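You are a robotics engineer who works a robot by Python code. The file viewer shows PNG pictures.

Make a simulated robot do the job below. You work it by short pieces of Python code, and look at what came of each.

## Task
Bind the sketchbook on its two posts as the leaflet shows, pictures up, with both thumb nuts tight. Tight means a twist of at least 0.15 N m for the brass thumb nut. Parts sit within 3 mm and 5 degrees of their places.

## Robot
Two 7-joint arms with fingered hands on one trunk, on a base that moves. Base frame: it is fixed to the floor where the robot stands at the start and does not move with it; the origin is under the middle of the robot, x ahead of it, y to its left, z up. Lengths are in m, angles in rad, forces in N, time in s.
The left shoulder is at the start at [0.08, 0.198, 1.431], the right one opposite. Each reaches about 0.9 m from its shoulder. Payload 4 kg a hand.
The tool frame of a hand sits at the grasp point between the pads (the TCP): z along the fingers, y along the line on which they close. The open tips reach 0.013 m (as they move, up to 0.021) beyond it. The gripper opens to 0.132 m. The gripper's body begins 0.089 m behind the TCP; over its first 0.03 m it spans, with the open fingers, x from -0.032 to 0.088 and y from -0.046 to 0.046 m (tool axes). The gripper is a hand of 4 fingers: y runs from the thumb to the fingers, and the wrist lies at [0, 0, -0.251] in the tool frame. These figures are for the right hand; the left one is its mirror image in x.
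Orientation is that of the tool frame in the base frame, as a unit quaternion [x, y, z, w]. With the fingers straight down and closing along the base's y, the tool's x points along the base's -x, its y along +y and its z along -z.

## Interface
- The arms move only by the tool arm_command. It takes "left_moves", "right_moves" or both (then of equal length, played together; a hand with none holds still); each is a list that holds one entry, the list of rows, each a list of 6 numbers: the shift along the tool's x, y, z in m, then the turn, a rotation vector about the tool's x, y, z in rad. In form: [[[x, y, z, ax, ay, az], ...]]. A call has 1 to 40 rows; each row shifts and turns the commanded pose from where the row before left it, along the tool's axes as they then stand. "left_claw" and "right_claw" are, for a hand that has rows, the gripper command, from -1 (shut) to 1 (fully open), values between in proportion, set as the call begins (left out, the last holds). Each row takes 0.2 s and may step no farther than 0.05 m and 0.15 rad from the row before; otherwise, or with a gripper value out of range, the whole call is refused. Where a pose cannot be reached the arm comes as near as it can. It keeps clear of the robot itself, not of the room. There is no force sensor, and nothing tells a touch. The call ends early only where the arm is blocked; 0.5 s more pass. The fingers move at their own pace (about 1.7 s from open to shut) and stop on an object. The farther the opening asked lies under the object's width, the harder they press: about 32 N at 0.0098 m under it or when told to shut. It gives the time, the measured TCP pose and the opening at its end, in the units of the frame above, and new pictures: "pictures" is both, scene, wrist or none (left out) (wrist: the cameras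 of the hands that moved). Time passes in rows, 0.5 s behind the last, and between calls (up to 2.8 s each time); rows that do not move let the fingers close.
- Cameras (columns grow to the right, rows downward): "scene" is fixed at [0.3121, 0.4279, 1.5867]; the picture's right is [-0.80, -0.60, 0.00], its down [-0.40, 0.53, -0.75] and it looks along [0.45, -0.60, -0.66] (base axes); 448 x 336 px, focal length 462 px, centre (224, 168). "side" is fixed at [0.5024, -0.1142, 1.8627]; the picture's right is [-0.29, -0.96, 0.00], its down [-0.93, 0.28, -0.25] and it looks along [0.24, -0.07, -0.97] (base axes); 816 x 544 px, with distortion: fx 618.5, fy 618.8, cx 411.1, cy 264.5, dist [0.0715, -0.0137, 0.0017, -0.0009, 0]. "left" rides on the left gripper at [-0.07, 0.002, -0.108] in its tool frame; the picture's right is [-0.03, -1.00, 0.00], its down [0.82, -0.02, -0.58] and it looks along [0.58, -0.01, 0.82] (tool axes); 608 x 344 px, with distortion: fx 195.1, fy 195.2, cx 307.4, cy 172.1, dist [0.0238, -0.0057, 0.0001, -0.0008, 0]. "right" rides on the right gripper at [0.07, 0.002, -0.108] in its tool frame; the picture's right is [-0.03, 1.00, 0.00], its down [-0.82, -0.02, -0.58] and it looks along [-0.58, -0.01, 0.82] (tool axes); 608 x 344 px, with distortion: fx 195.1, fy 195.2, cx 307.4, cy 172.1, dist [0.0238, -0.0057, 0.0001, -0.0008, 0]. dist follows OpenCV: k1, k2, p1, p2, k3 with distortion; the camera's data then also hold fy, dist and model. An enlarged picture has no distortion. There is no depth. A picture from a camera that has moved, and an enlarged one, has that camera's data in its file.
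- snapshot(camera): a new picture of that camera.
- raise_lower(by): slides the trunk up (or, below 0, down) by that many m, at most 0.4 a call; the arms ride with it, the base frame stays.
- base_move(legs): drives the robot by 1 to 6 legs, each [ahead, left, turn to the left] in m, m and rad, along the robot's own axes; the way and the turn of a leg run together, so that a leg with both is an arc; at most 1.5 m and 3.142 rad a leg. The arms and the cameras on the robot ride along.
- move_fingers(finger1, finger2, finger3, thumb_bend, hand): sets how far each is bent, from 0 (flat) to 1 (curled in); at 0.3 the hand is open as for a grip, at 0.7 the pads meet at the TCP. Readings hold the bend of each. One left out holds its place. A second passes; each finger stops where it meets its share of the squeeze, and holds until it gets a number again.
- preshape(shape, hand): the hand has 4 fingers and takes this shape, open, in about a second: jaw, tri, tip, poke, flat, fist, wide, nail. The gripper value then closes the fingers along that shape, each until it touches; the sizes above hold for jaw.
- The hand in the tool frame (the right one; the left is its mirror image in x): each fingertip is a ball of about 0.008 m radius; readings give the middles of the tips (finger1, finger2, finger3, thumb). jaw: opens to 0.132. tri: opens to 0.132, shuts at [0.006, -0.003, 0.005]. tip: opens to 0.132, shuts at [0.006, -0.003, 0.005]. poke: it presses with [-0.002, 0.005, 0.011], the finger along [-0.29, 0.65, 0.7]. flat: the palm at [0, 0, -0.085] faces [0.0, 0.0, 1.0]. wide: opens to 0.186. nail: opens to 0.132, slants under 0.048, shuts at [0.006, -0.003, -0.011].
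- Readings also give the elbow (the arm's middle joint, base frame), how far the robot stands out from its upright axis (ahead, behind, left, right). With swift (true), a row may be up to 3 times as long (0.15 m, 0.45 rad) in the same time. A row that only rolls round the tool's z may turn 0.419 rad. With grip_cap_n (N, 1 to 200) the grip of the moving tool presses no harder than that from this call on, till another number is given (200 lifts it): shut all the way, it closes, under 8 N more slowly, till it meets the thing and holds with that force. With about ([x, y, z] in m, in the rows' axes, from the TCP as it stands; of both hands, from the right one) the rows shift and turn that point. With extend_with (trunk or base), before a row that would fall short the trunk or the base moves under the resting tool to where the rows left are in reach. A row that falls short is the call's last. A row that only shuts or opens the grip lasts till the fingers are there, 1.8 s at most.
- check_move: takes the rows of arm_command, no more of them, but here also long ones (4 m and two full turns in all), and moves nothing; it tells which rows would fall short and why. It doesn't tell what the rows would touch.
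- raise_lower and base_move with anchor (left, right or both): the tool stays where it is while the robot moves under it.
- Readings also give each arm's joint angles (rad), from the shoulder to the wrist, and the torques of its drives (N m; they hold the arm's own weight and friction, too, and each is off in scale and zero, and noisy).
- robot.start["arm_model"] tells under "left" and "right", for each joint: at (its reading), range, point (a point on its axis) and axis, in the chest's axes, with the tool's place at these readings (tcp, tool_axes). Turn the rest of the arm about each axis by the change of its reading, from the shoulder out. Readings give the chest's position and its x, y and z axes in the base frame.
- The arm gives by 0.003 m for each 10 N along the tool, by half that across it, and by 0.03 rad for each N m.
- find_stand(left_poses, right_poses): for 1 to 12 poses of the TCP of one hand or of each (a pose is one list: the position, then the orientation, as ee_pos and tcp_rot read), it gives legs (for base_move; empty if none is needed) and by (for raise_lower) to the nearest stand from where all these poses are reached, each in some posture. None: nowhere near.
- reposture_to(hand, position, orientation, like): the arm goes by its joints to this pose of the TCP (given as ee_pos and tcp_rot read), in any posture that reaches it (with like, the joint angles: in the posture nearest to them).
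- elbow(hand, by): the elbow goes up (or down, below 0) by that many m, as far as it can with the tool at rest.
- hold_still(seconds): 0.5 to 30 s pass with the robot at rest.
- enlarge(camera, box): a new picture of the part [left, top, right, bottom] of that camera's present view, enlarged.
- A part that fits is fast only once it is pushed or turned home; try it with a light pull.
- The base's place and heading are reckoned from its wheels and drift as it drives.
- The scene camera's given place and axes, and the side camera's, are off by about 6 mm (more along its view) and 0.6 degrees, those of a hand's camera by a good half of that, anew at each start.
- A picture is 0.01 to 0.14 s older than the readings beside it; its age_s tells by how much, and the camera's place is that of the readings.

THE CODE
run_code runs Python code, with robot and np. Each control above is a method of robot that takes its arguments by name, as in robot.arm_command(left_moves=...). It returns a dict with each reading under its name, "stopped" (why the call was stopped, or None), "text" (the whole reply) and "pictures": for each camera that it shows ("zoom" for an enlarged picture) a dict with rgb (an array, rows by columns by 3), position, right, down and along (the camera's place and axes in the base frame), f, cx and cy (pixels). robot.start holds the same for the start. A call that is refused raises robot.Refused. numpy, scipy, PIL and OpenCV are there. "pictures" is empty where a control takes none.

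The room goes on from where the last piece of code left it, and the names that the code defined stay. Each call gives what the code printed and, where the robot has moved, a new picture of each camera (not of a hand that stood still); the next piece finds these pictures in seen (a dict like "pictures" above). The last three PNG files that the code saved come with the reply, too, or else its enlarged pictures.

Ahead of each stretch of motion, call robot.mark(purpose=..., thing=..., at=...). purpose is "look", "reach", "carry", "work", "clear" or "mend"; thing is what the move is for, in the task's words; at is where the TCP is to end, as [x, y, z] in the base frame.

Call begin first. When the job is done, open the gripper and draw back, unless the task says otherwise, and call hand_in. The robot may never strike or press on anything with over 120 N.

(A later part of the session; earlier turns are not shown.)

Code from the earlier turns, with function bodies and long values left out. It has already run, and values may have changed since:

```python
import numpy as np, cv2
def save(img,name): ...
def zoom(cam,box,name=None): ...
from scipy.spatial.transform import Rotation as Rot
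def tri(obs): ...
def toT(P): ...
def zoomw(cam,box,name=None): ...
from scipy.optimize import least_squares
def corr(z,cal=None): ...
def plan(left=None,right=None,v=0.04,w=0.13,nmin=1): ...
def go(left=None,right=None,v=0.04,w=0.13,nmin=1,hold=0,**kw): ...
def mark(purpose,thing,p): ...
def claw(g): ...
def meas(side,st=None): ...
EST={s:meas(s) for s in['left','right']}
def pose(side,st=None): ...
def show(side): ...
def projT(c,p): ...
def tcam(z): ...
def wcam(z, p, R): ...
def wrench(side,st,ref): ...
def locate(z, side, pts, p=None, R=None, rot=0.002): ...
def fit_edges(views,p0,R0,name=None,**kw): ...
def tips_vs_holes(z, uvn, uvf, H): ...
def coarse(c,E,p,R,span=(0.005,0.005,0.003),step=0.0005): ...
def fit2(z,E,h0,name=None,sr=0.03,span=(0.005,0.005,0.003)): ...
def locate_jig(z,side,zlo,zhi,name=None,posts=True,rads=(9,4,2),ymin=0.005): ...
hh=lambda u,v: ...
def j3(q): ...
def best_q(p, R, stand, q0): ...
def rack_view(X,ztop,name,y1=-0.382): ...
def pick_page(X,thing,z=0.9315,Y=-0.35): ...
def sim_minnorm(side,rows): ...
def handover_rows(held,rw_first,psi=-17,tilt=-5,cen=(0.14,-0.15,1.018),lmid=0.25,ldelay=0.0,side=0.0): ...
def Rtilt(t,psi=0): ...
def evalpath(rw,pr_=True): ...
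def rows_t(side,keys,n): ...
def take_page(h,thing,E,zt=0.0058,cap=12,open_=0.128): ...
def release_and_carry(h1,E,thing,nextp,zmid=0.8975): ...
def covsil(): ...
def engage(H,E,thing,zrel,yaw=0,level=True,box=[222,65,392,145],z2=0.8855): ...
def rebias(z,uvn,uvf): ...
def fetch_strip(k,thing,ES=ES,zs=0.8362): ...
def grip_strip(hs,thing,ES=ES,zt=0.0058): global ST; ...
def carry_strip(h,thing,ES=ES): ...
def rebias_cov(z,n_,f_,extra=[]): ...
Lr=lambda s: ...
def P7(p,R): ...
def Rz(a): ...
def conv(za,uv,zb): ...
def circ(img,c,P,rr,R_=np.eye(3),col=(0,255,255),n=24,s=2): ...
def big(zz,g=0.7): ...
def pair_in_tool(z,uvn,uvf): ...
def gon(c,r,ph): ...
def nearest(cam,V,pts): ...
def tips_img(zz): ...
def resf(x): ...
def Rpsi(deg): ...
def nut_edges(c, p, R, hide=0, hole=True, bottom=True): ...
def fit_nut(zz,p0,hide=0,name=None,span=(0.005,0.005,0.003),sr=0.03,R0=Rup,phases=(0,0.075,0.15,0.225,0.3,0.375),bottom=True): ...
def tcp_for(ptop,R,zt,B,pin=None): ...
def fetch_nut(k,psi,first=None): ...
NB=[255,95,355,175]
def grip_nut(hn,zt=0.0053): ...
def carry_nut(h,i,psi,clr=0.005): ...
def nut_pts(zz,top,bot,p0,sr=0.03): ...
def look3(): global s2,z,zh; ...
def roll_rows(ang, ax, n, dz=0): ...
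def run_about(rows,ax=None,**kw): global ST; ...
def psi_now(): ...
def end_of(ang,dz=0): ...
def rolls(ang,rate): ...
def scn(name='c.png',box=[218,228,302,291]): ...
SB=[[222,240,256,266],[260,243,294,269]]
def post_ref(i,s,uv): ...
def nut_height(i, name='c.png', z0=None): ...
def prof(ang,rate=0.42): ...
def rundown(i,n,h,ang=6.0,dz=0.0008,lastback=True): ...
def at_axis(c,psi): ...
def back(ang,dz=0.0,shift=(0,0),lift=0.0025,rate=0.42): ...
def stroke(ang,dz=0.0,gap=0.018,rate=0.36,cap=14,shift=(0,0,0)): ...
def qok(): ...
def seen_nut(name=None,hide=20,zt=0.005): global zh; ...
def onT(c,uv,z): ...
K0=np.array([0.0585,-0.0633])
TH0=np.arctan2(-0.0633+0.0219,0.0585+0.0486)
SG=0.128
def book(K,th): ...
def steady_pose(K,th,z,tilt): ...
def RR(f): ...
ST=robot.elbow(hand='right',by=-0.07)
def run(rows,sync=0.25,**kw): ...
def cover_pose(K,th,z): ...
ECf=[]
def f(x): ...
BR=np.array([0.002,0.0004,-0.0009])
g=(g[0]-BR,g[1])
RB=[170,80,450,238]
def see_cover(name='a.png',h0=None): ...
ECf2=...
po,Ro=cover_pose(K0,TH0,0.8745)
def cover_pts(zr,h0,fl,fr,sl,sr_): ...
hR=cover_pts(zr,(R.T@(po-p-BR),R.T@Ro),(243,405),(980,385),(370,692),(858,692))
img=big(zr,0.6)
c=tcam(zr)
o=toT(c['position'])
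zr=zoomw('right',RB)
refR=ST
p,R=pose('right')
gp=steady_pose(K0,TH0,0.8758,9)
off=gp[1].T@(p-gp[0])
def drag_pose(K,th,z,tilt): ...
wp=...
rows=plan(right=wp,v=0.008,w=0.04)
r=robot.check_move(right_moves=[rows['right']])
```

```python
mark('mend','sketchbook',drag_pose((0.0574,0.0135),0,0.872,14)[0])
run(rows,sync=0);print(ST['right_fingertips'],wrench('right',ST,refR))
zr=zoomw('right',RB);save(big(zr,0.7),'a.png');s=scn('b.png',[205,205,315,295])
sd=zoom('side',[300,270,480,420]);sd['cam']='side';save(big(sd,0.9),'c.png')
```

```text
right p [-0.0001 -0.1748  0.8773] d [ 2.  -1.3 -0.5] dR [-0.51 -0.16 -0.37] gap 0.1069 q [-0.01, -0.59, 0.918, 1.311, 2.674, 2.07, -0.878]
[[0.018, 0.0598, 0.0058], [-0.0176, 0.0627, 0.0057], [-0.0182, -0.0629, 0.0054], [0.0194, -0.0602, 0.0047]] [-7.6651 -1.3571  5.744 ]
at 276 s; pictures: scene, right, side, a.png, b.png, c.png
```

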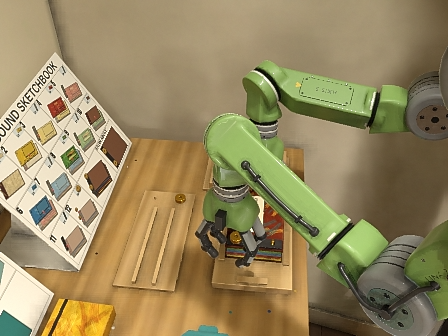

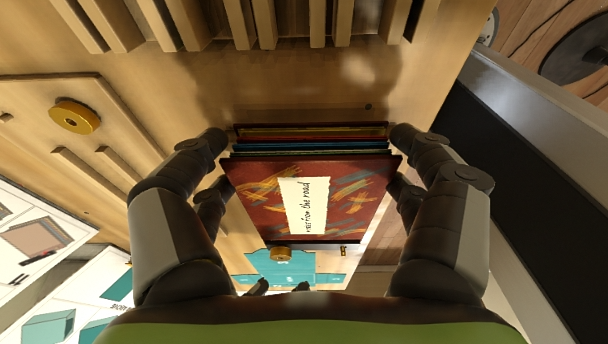

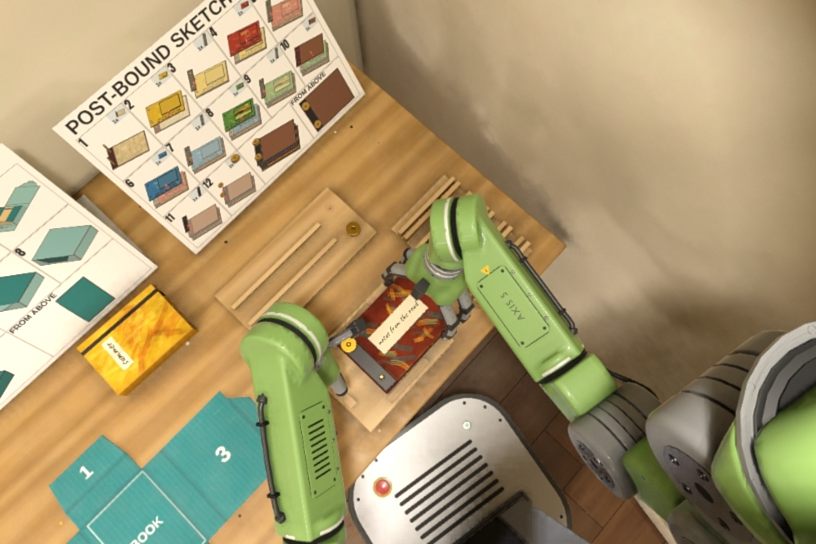

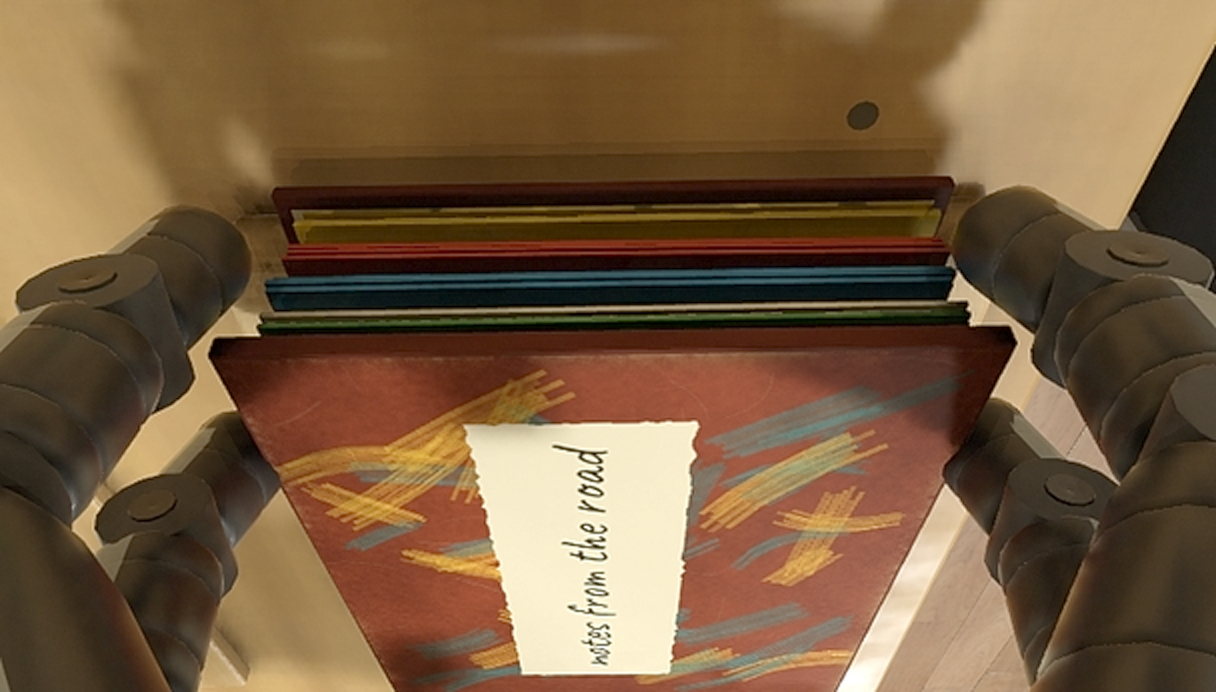

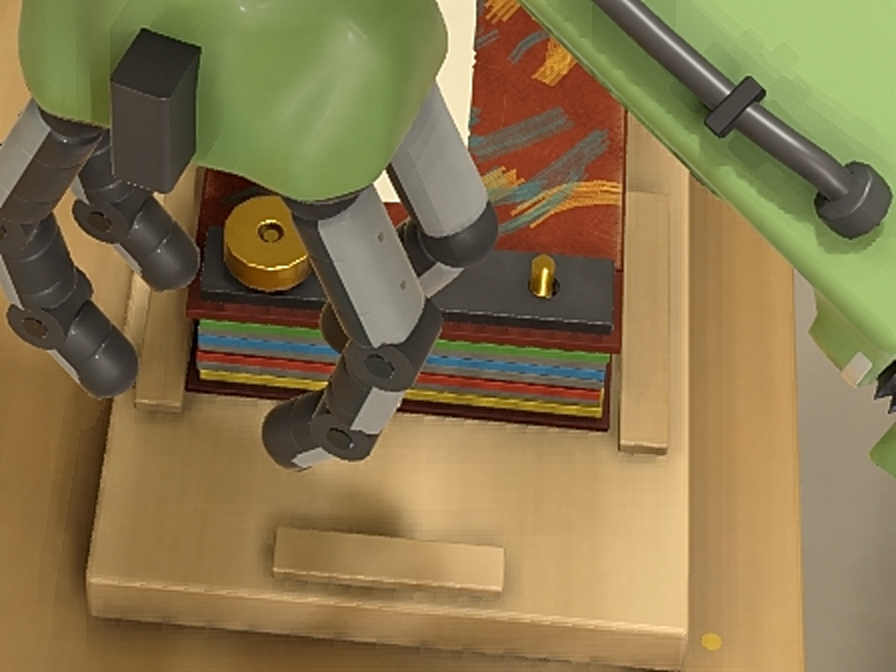

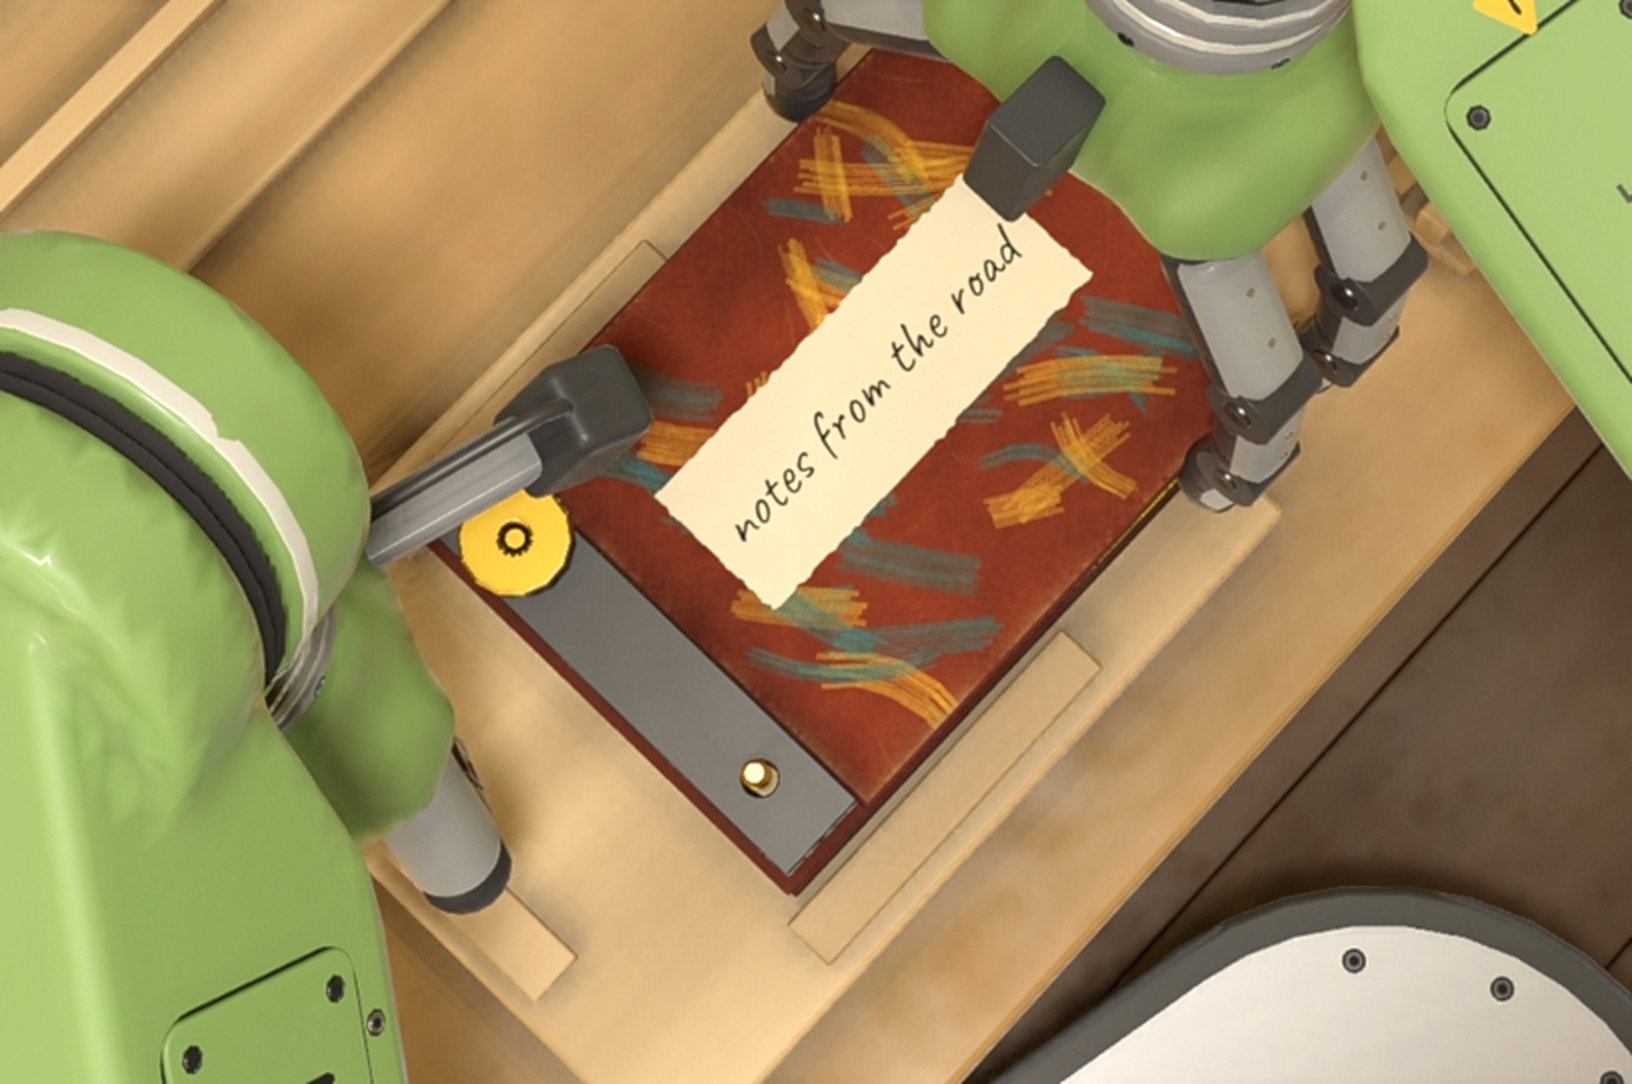

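```python
cs_=corr(s);cd=corr(sd)
print('back cover spine bottom corners',onT(cs_,(185,391),0.8337),onT(cs_,(609,431),0.8337))
print('fence ends',onT(cs_,(181,405),0.837),onT(cs_,(619,447),0.837))
for nm,a,b in(('near post',(543,261),(756,773)),('nut',(271,232),(514,538)),('cover near spine corner',(620,346),(790,889)),('strip near corner',(612,324),(786,873))):
    P_,e=tri([(cs_,*hh(*a)),(cd,*hh(*b))]);print(nm,toT(P_).round(4),e)
p,R=pose('right');po,Ro=cover_pose((0.057,-0.025),0,0.872)
h0=(R.T@(po-p-BR),R.T@Ro);hR=cover_pts(zr,h0,(208,355),(1017,342),(390,692),(837,692))
print('cover origin',p+BR+R@hR[0],'turn',np.degrees(Rot.from_matrix(R@hR[1]@Ro.T).as_rotvec()))
zf=zoomw('right',[205,105,415,175]);save(big(zf,0.55),'a.png')
zf2=zoomw('right',[255,222,365,284]);save(big(zf2,0.7),'b.png')
```

```text
back cover spine bottom corners [ 0.059  -0.0306  0.8337] [-0.0567 -0.0298  0.8337]
fence ends [ 0.0593 -0.0232  0.837 ] [-0.0593 -0.0222  0.837 ]
near post [-0.0351 -0.0392  0.8903] [0.0004, 0.0004]
nut [ 0.0371 -0.0396  0.8923] [0.0001, 0.0001]
cover near spine corner [-0.0565 -0.0268  0.8736] [0.0001, 0.0001]
strip near corner [-0.0539 -0.0285  0.8801] [0.0001, 0.0001]
[ 0.  -0.  -0.  -0.  -0.1  0.1 -0.3  0.1 -0.3 -0.2 -0.9 -0.2]
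cover edges at the pinch [array([-0.0081, -0.0554,  0.0011]), array([-0.0086,  0.0594,  0.0008])]
cover origin [-0.0016 -0.0368  0.8757] turn [-1.003   0.1884 -0.2141]
at 276 s; pictures: a.png, b.png
```

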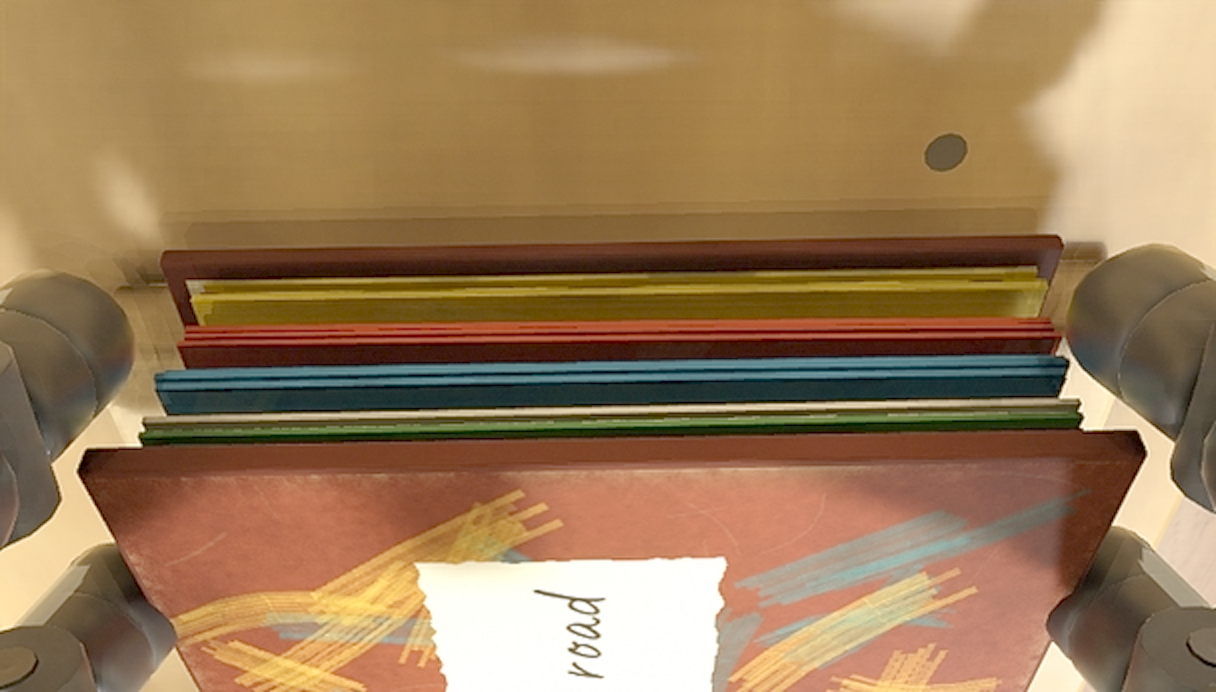

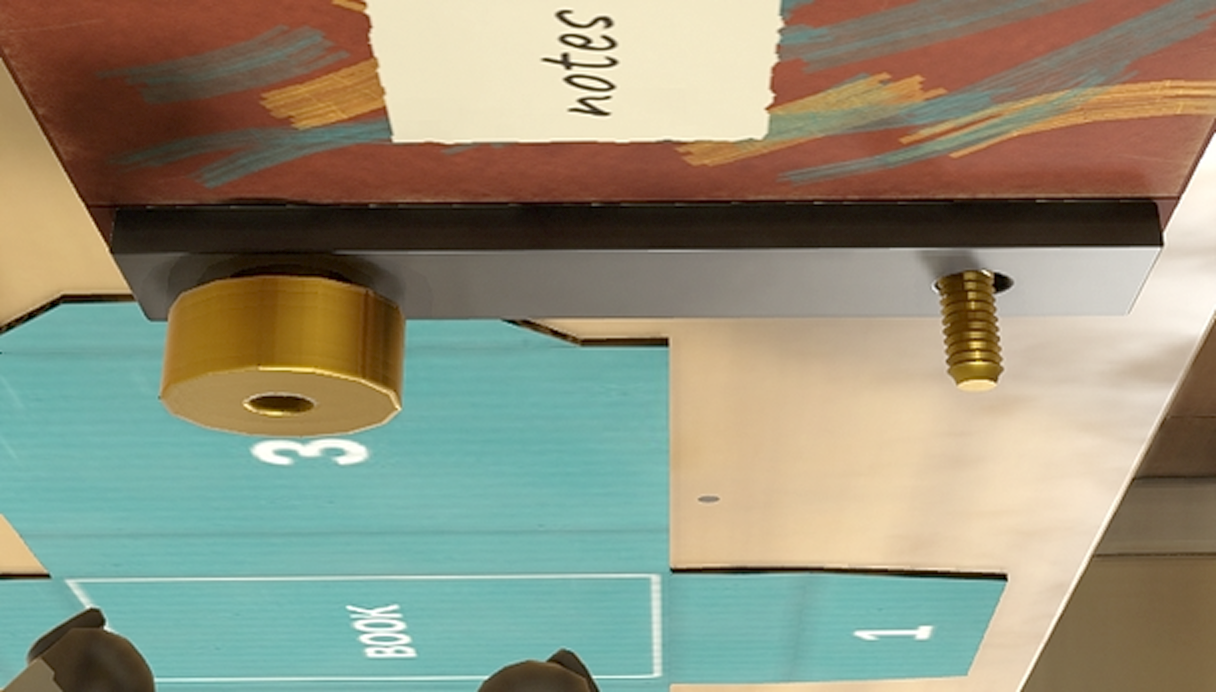

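```python
p,R=pose('right');pin=p+R@[-0.018,0,0.0011];refR=ST
def pin_pose(d,yaw): R2=Rz(np.radians(yaw))@R;return (pin+np.array(d)-R2@[-0.018,0,0.0011],R2)
wp=[pin_pose([0.0002,0.006,-0.001],0.55),pin_pose([0.0005,0.041,-0.004],0.55)]
mark('mend','sketchbook',wp[-1][0]);go(right=wp,v=0.007,sync=0);print(ST['right_fingertips'],wrench('right',ST,refR))
zr=zoomw('right',RB);save(big(zr,0.6),'a.png');s=scn('b.png',[205,215,305,297])
sd=zoom('side',[300,290,465,430]);sd['cam']='side';save(big(sd,0.9),'c.png')
```

```text
right p [ 0.0018 -0.1321  0.8731] d [ 3.2  0.4 -0.7] dR [-0.01  0.06 -0.38] gap 0.1072 q [-0.145, -0.585, 0.883, 1.337, 2.707, 2.026, -0.733]
[[0.0173, 0.0612, 0.0053], [-0.0176, 0.0627, 0.0057], [-0.0182, -0.0629, 0.0054], [0.0193, -0.0607, 0.0044]] [ 2.3562 -0.8944 -2.8054]
at 279 s; pictures: scene, right, side, a.png, b.png, c.png
```

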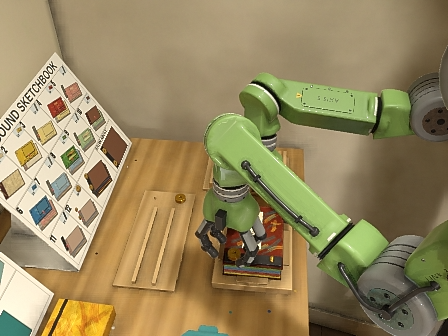

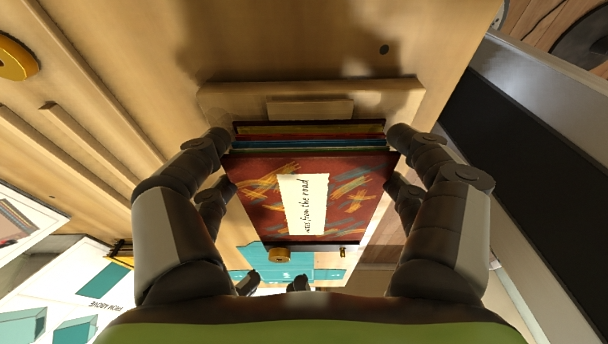

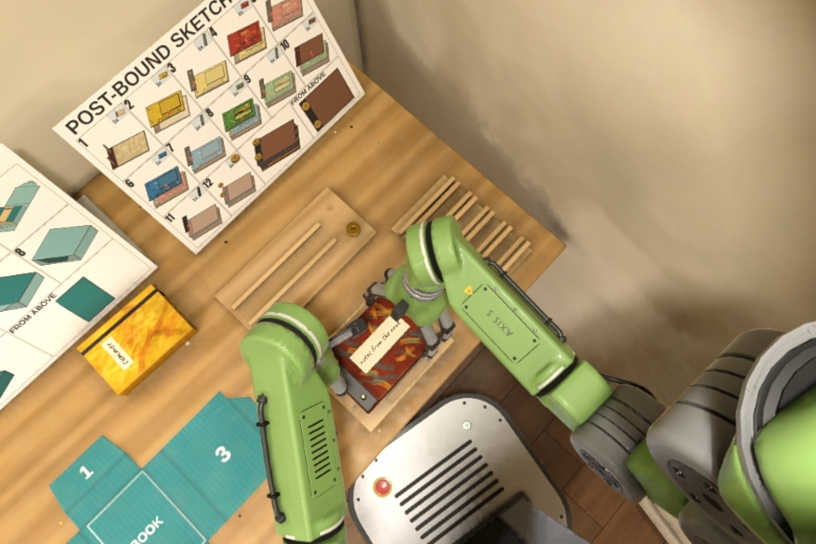

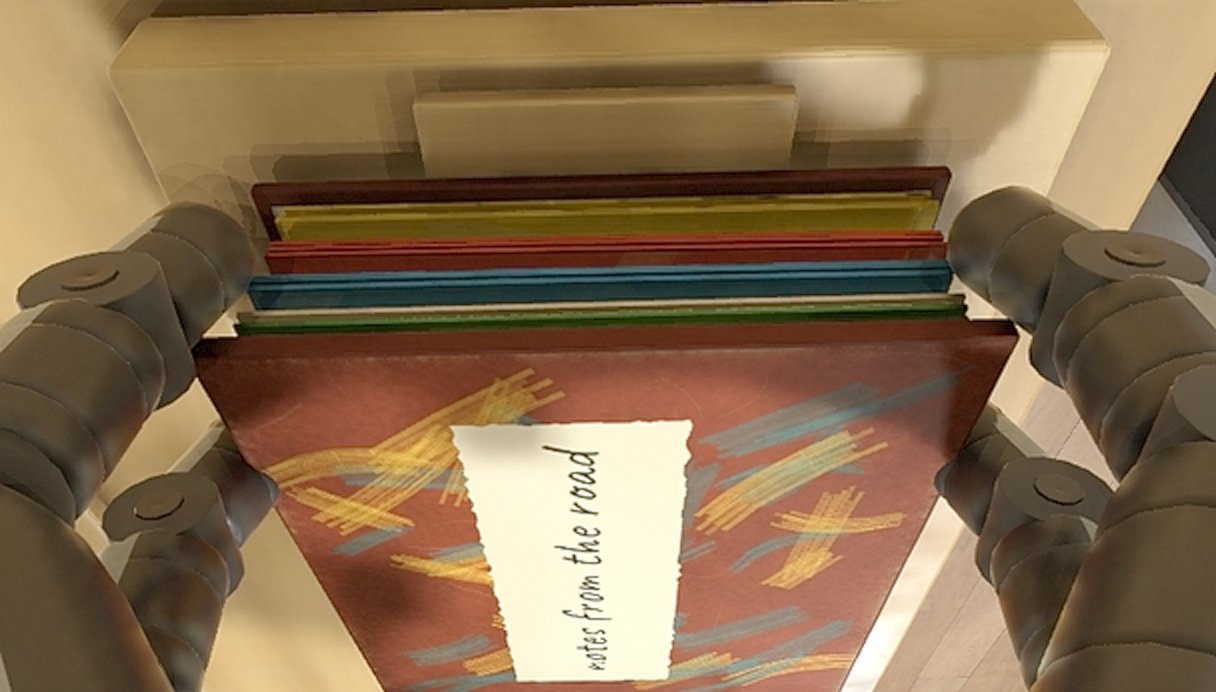

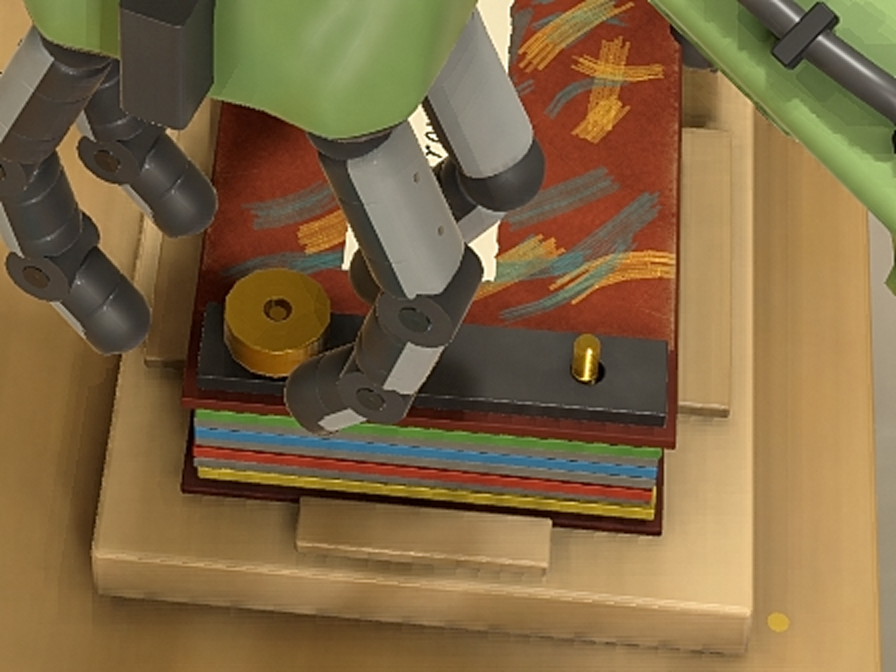

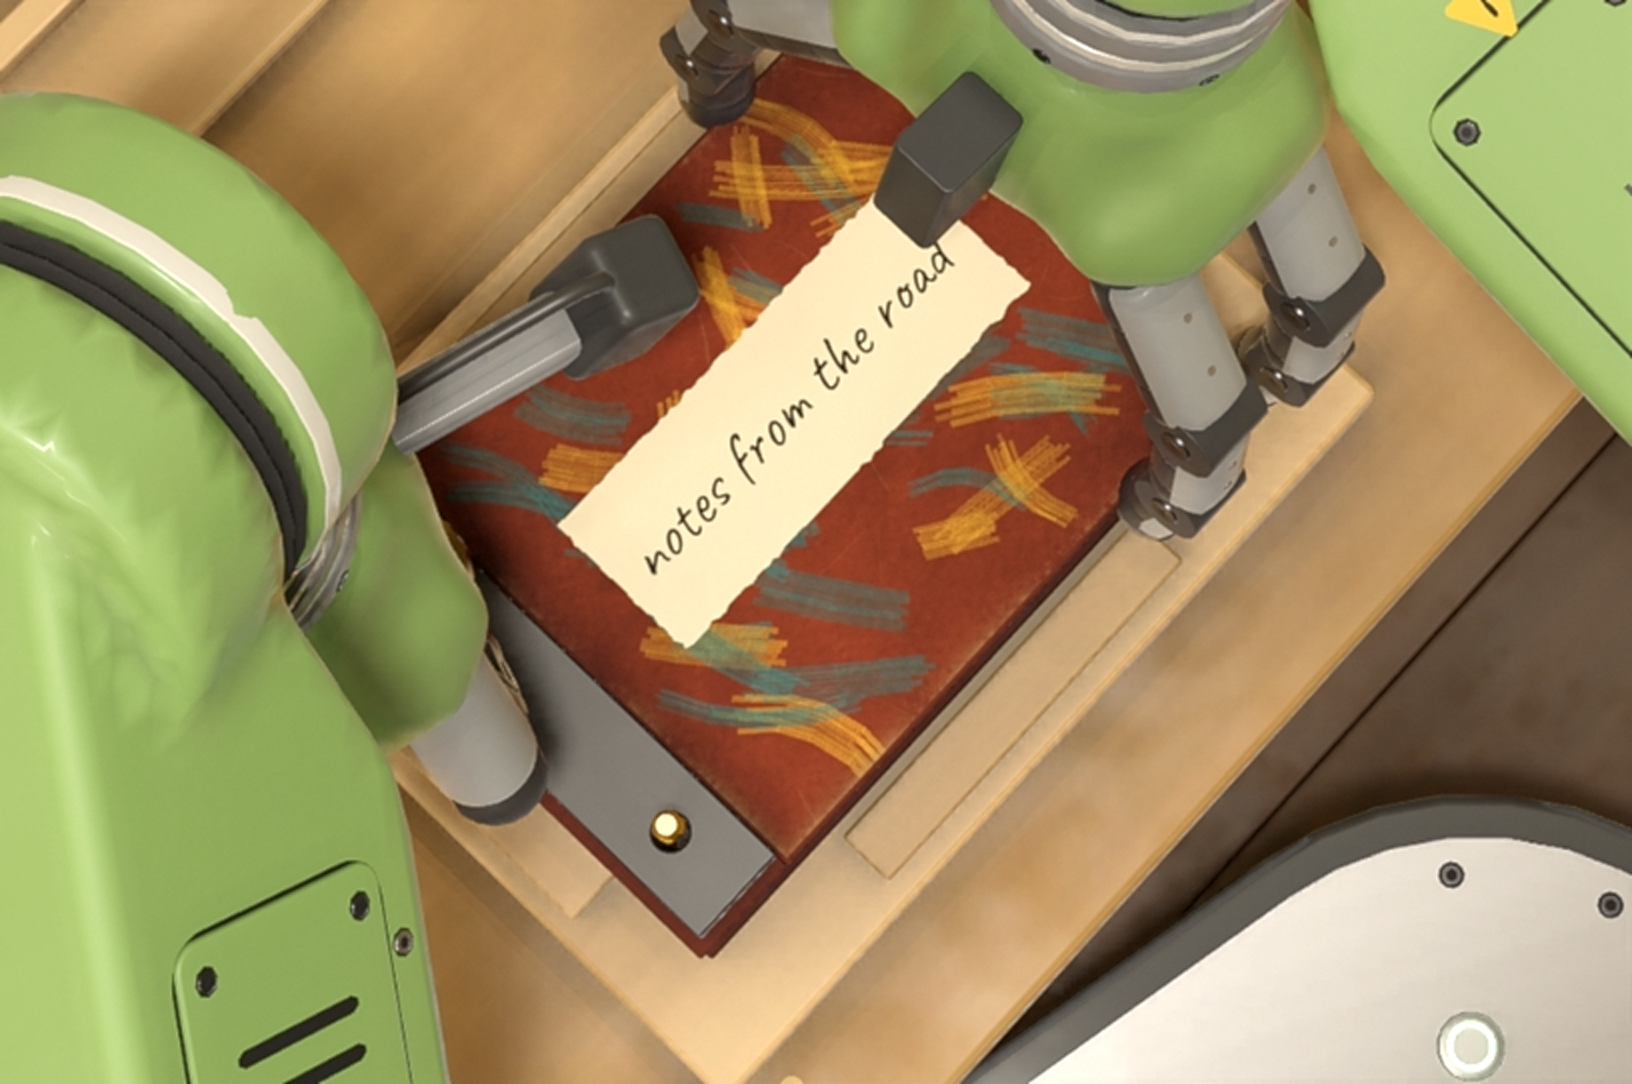

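```python
cs_=corr(s);cd=corr(sd)
print('back cover spine bottom corners',onT(cs_,(181,493),0.8337),onT(cs_,(660,534),0.8337))
for nm,a,b in(('near post',(587,342),(666,825)),('cover near spine corner',(676,441),(703,954)),('label corner',(497,281),(688,648))):
    P_,e=tri([(cs_,*hh(*a)),(cd,*hh(*b))]);print(nm,toT(P_).round(4),e)
print('nut',onT(cs_,(277,310),0.892))
# right wrist camera placed by the jig's base corners and the fore fence
p,R=pose('right')
x=locate(zr,'right',[([0.0775,-0.1655,0.8337],*hh(107,72)),([-0.0775,-0.1655,0.8337],*hh(1110,50))],rot=0.004)
cR_=wcam(zr,p+x[:3],Rot.from_rotvec(x[3:]).as_matrix()@R)
print('fore fence outer top',onT(cR_,(412,101),0.8369),onT(cR_,(797,93),0.8369))
def pair_w(c,a,b,w):
    zs=np.arange(0.83,0.89,0.0001);d=[abs(np.linalg.norm(onT(c,a,z_)-onT(c,b,z_))-w) for z_ in zs];z_=zs[np.argmin(d)];return onT(c,a,z_).round(4),onT(c,b,z_).round(4)
print('back cover fore top corners',pair_w(cR_,(250,193),(951,176),0.1148));print('front cover',pair_w(cR_,(193,358),(1018,336),0.1148))
print('near back edge (side view)',onT(cd,(713,956),0.8337),onT(cd,(1118,527),0.838),'fence',onT(cd,(846,834),0.837),onT(cd,(1130,534),0.837))
```

```text
back cover spine bottom corners [0.0589 0.0135 0.8337] [-0.0561  0.0126  0.8337]
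near post [-0.0348  0.0015  0.8894] [0.0003, 0.0003]
cover near spine corner [-0.0566  0.0148  0.873 ] [0.0, 0.0]
label corner [-0.0129 -0.0264  0.8746] [0.0002, 0.0002]
nut [0.0376 0.0021 0.892 ]
res [-0.  -0.4 -0.   0.4] shift mm [ 3.67 -1.82 -2.29] turn [ 0.    0.09 -0.17]
fore fence outer top [ 0.0304 -0.1613  0.8369] [-0.0296 -0.1613  0.8369]
back cover fore top corners (array([ 0.0588, -0.1481,  0.8415]), array([-0.0559, -0.1488,  0.8415]))
front cover (array([ 0.0588, -0.1453,  0.8764]), array([-0.056 , -0.1468,  0.8764]))
near back edge (side view) [-0.0561  0.0148  0.8337] [-0.0576 -0.1069  0.838 ] fence [-0.0593 -0.0218  0.837 ] [-0.0603 -0.1076  0.837 ]
at 279 s; pictures: none, as the robot has not moved
```

```python
p,R=pose('right');refR=ST
wp=[(p+[-0.001,0.0007,-0.0008],R),(p+[-0.0012,0.0003,-0.005],R)]
mark('mend','sketchbook',wp[-1][0]);go(right=wp,v=0.002,sync=0);print(ST['right_fingertips'],wrench('right',ST,refR))
zr=zoomw('right',RB);save(big(zr,0.6),'a.png');s=scn('b.png')
zh=zoomw('left',[185,60,430,190]);save(big(zh,0.8),'c.png')
```

```text
right p [-0.0011 -0.1333  0.8683] d [ 1.6 -1.  -0.5] dR [ 0.04 -0.04 -0.39] gap 0.1051 q [-0.141, -0.581, 0.871, 1.333, 2.717, 2.009, -0.731]
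[[0.0183, 0.0594, 0.0058], [-0.0181, 0.0609, 0.0054], [-0.0186, -0.0617, 0.0054], [0.0192, -0.0597, 0.0066]] [-2.5218  0.4259  4.3009]
at 281 s; pictures: scene, right, side, a.png, b.png, c.png
```

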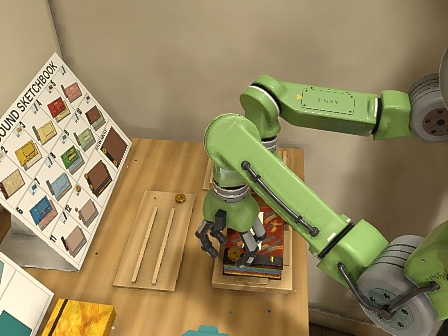

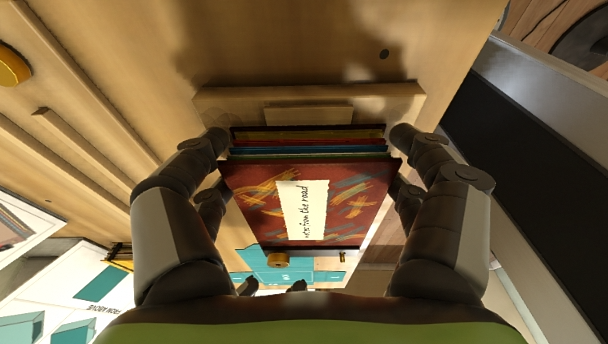

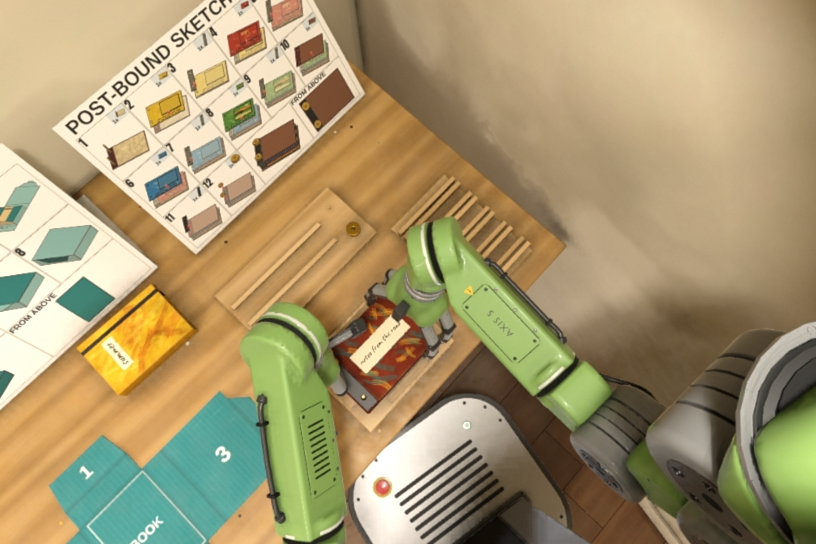

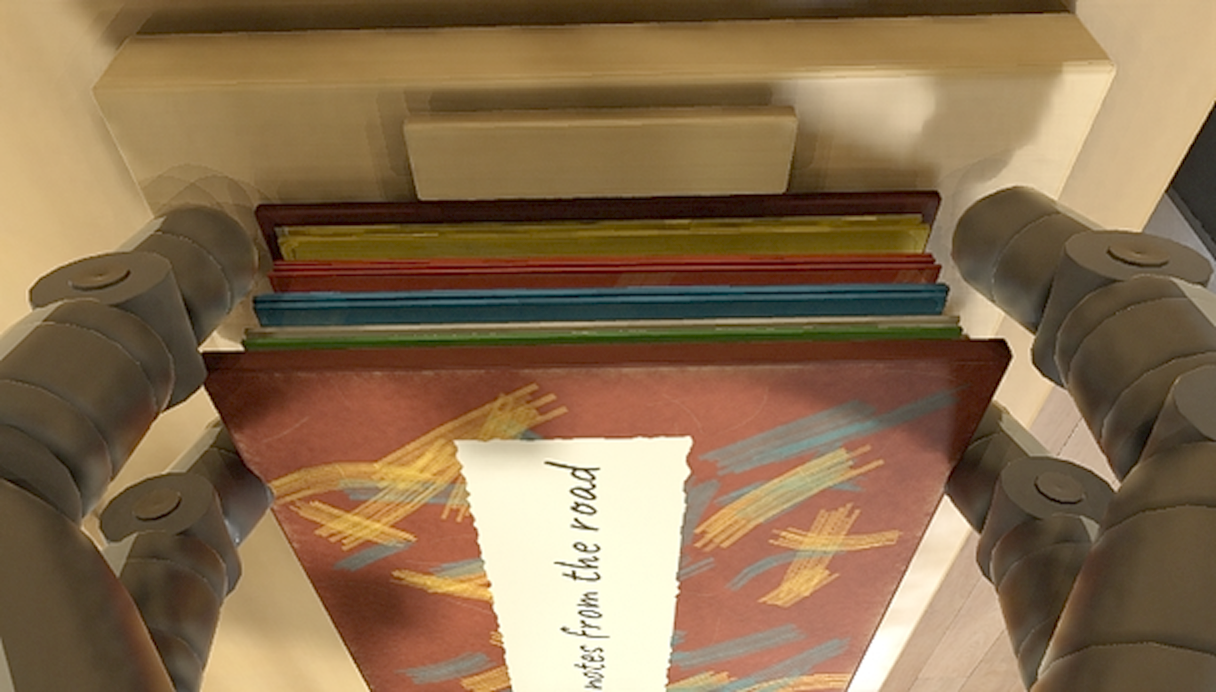

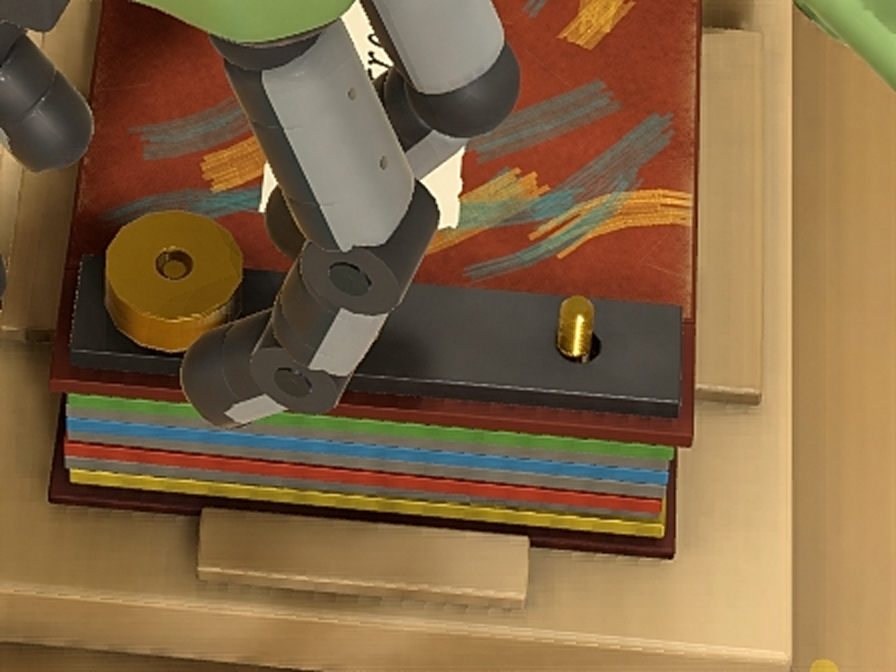

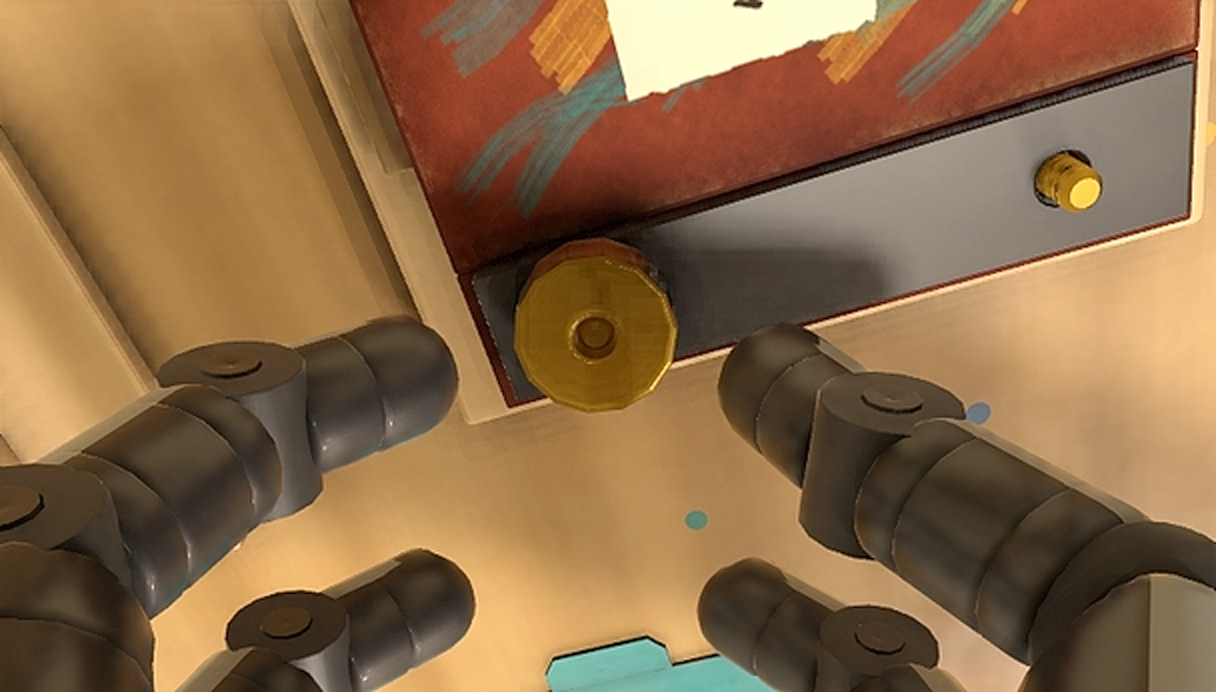

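```python
zf2=zoomw('right',[255,230,360,289]);save(big(zf2,0.65),'a.png')
zf3=zoomw('right',[256,243,304,270]);save(big(zf3,0.6),'b.png')
s2=zoom('scene',SB[0]);s2['cam']='scene';save(big(s2,0.8),'c.png')
```

```text
at 281 s; pictures: a.png, b.png, c.png
```

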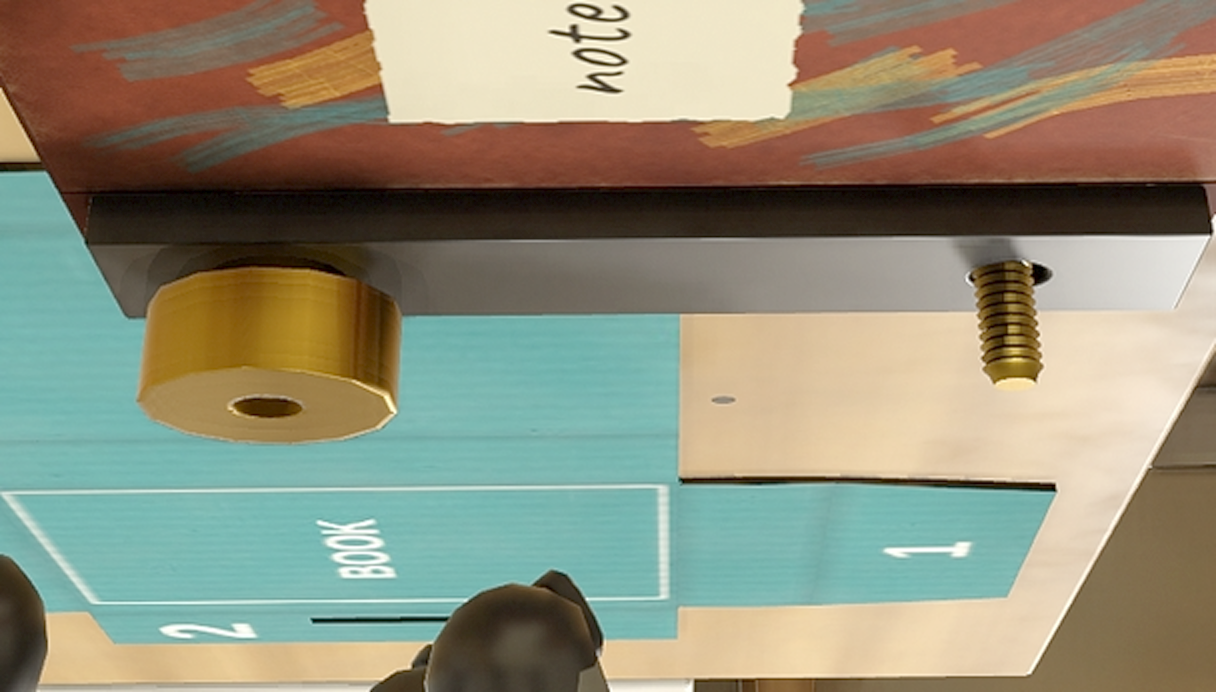

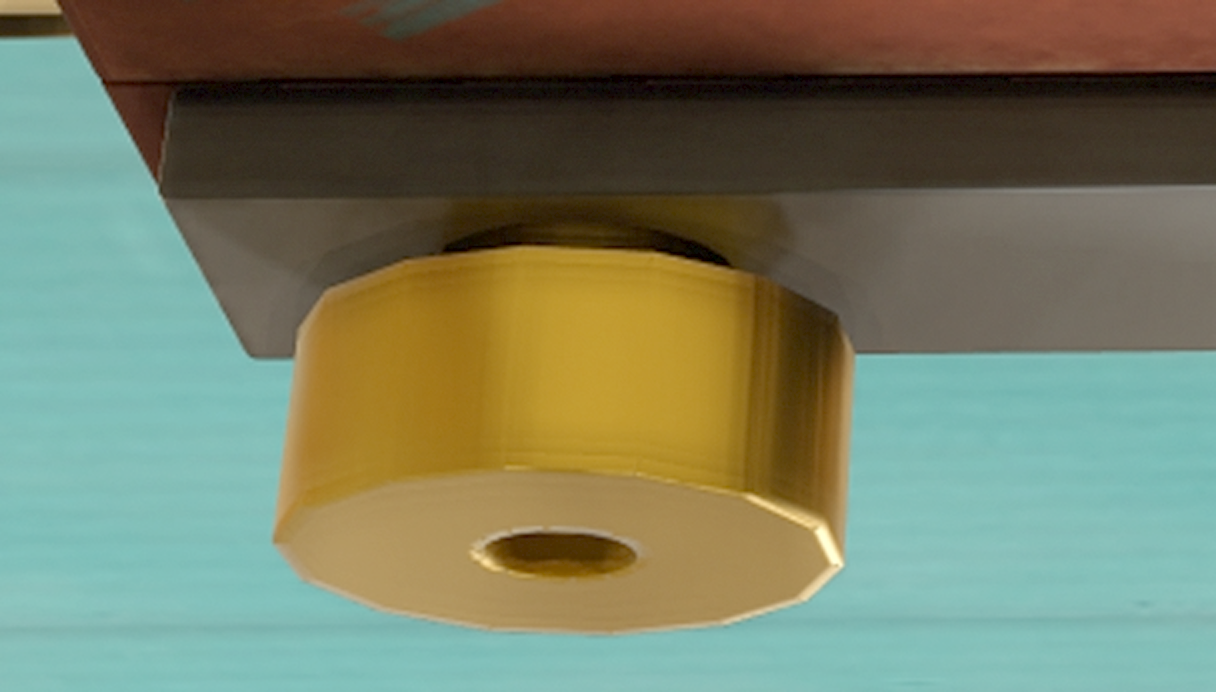

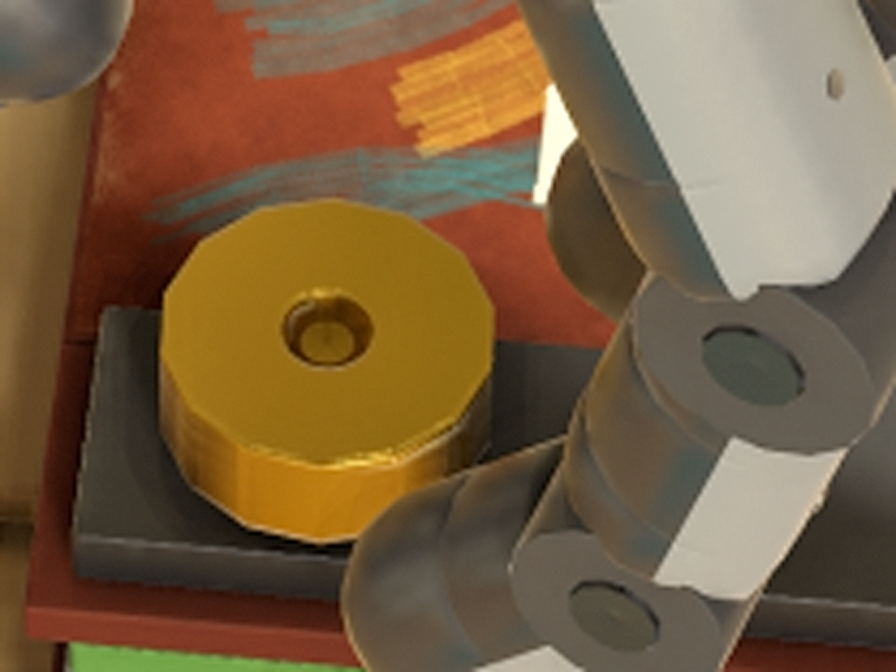

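```python
zh=zoomw('left',NB);hq=fit_nut(zh,[-0.018,0,0.030],span=(0.006,0.006,0.005),hide=0,sr=0.01)
p,R=pose('left');t=p+R@(hq[0]-[-0.0179,0.0003,0.0033])
mark('reach','brass thumb nut',t);go(left=[(t,R)],v=0.009,sync=0)
hq=seen_nut('a.png',zt=0.003);show('right')
RV=[240,225,365,296]
def sideview(name='b.png',box=None):
    z_=zoomw('right',box or RV);save(np.ascontiguousarray(big(z_,0.65)[::-1,::-1]),name);return z_
zv=sideview()
```

```text
nut top in tool [-15.75  -0.45  28.19] tilt [0.1 0.5] phase 4.3 score 0.78
left p [0.0396 0.0189 0.8963] d [-2.7  0.3 -4.4] dR [-0.04  0.11  0.26] gap 0.0335 q [-0.44, -0.297, 0.473, 1.653, 2.293, 2.314, 2.627]
nut top in tool [-18.8    0.69   3.24] tilt [0.3 0.5] phase 4.2 score 0.82
right p [-0.0012 -0.1333  0.8682] d [ 1.4 -1.1 -0.6] dR [-0.01  0.06 -0.38] gap 0.106 q [-0.141, -0.581, 0.871, 1.333, 2.717, 2.009, -0.731]
at 282 s; pictures: scene, left, side, a.png, b.png
```

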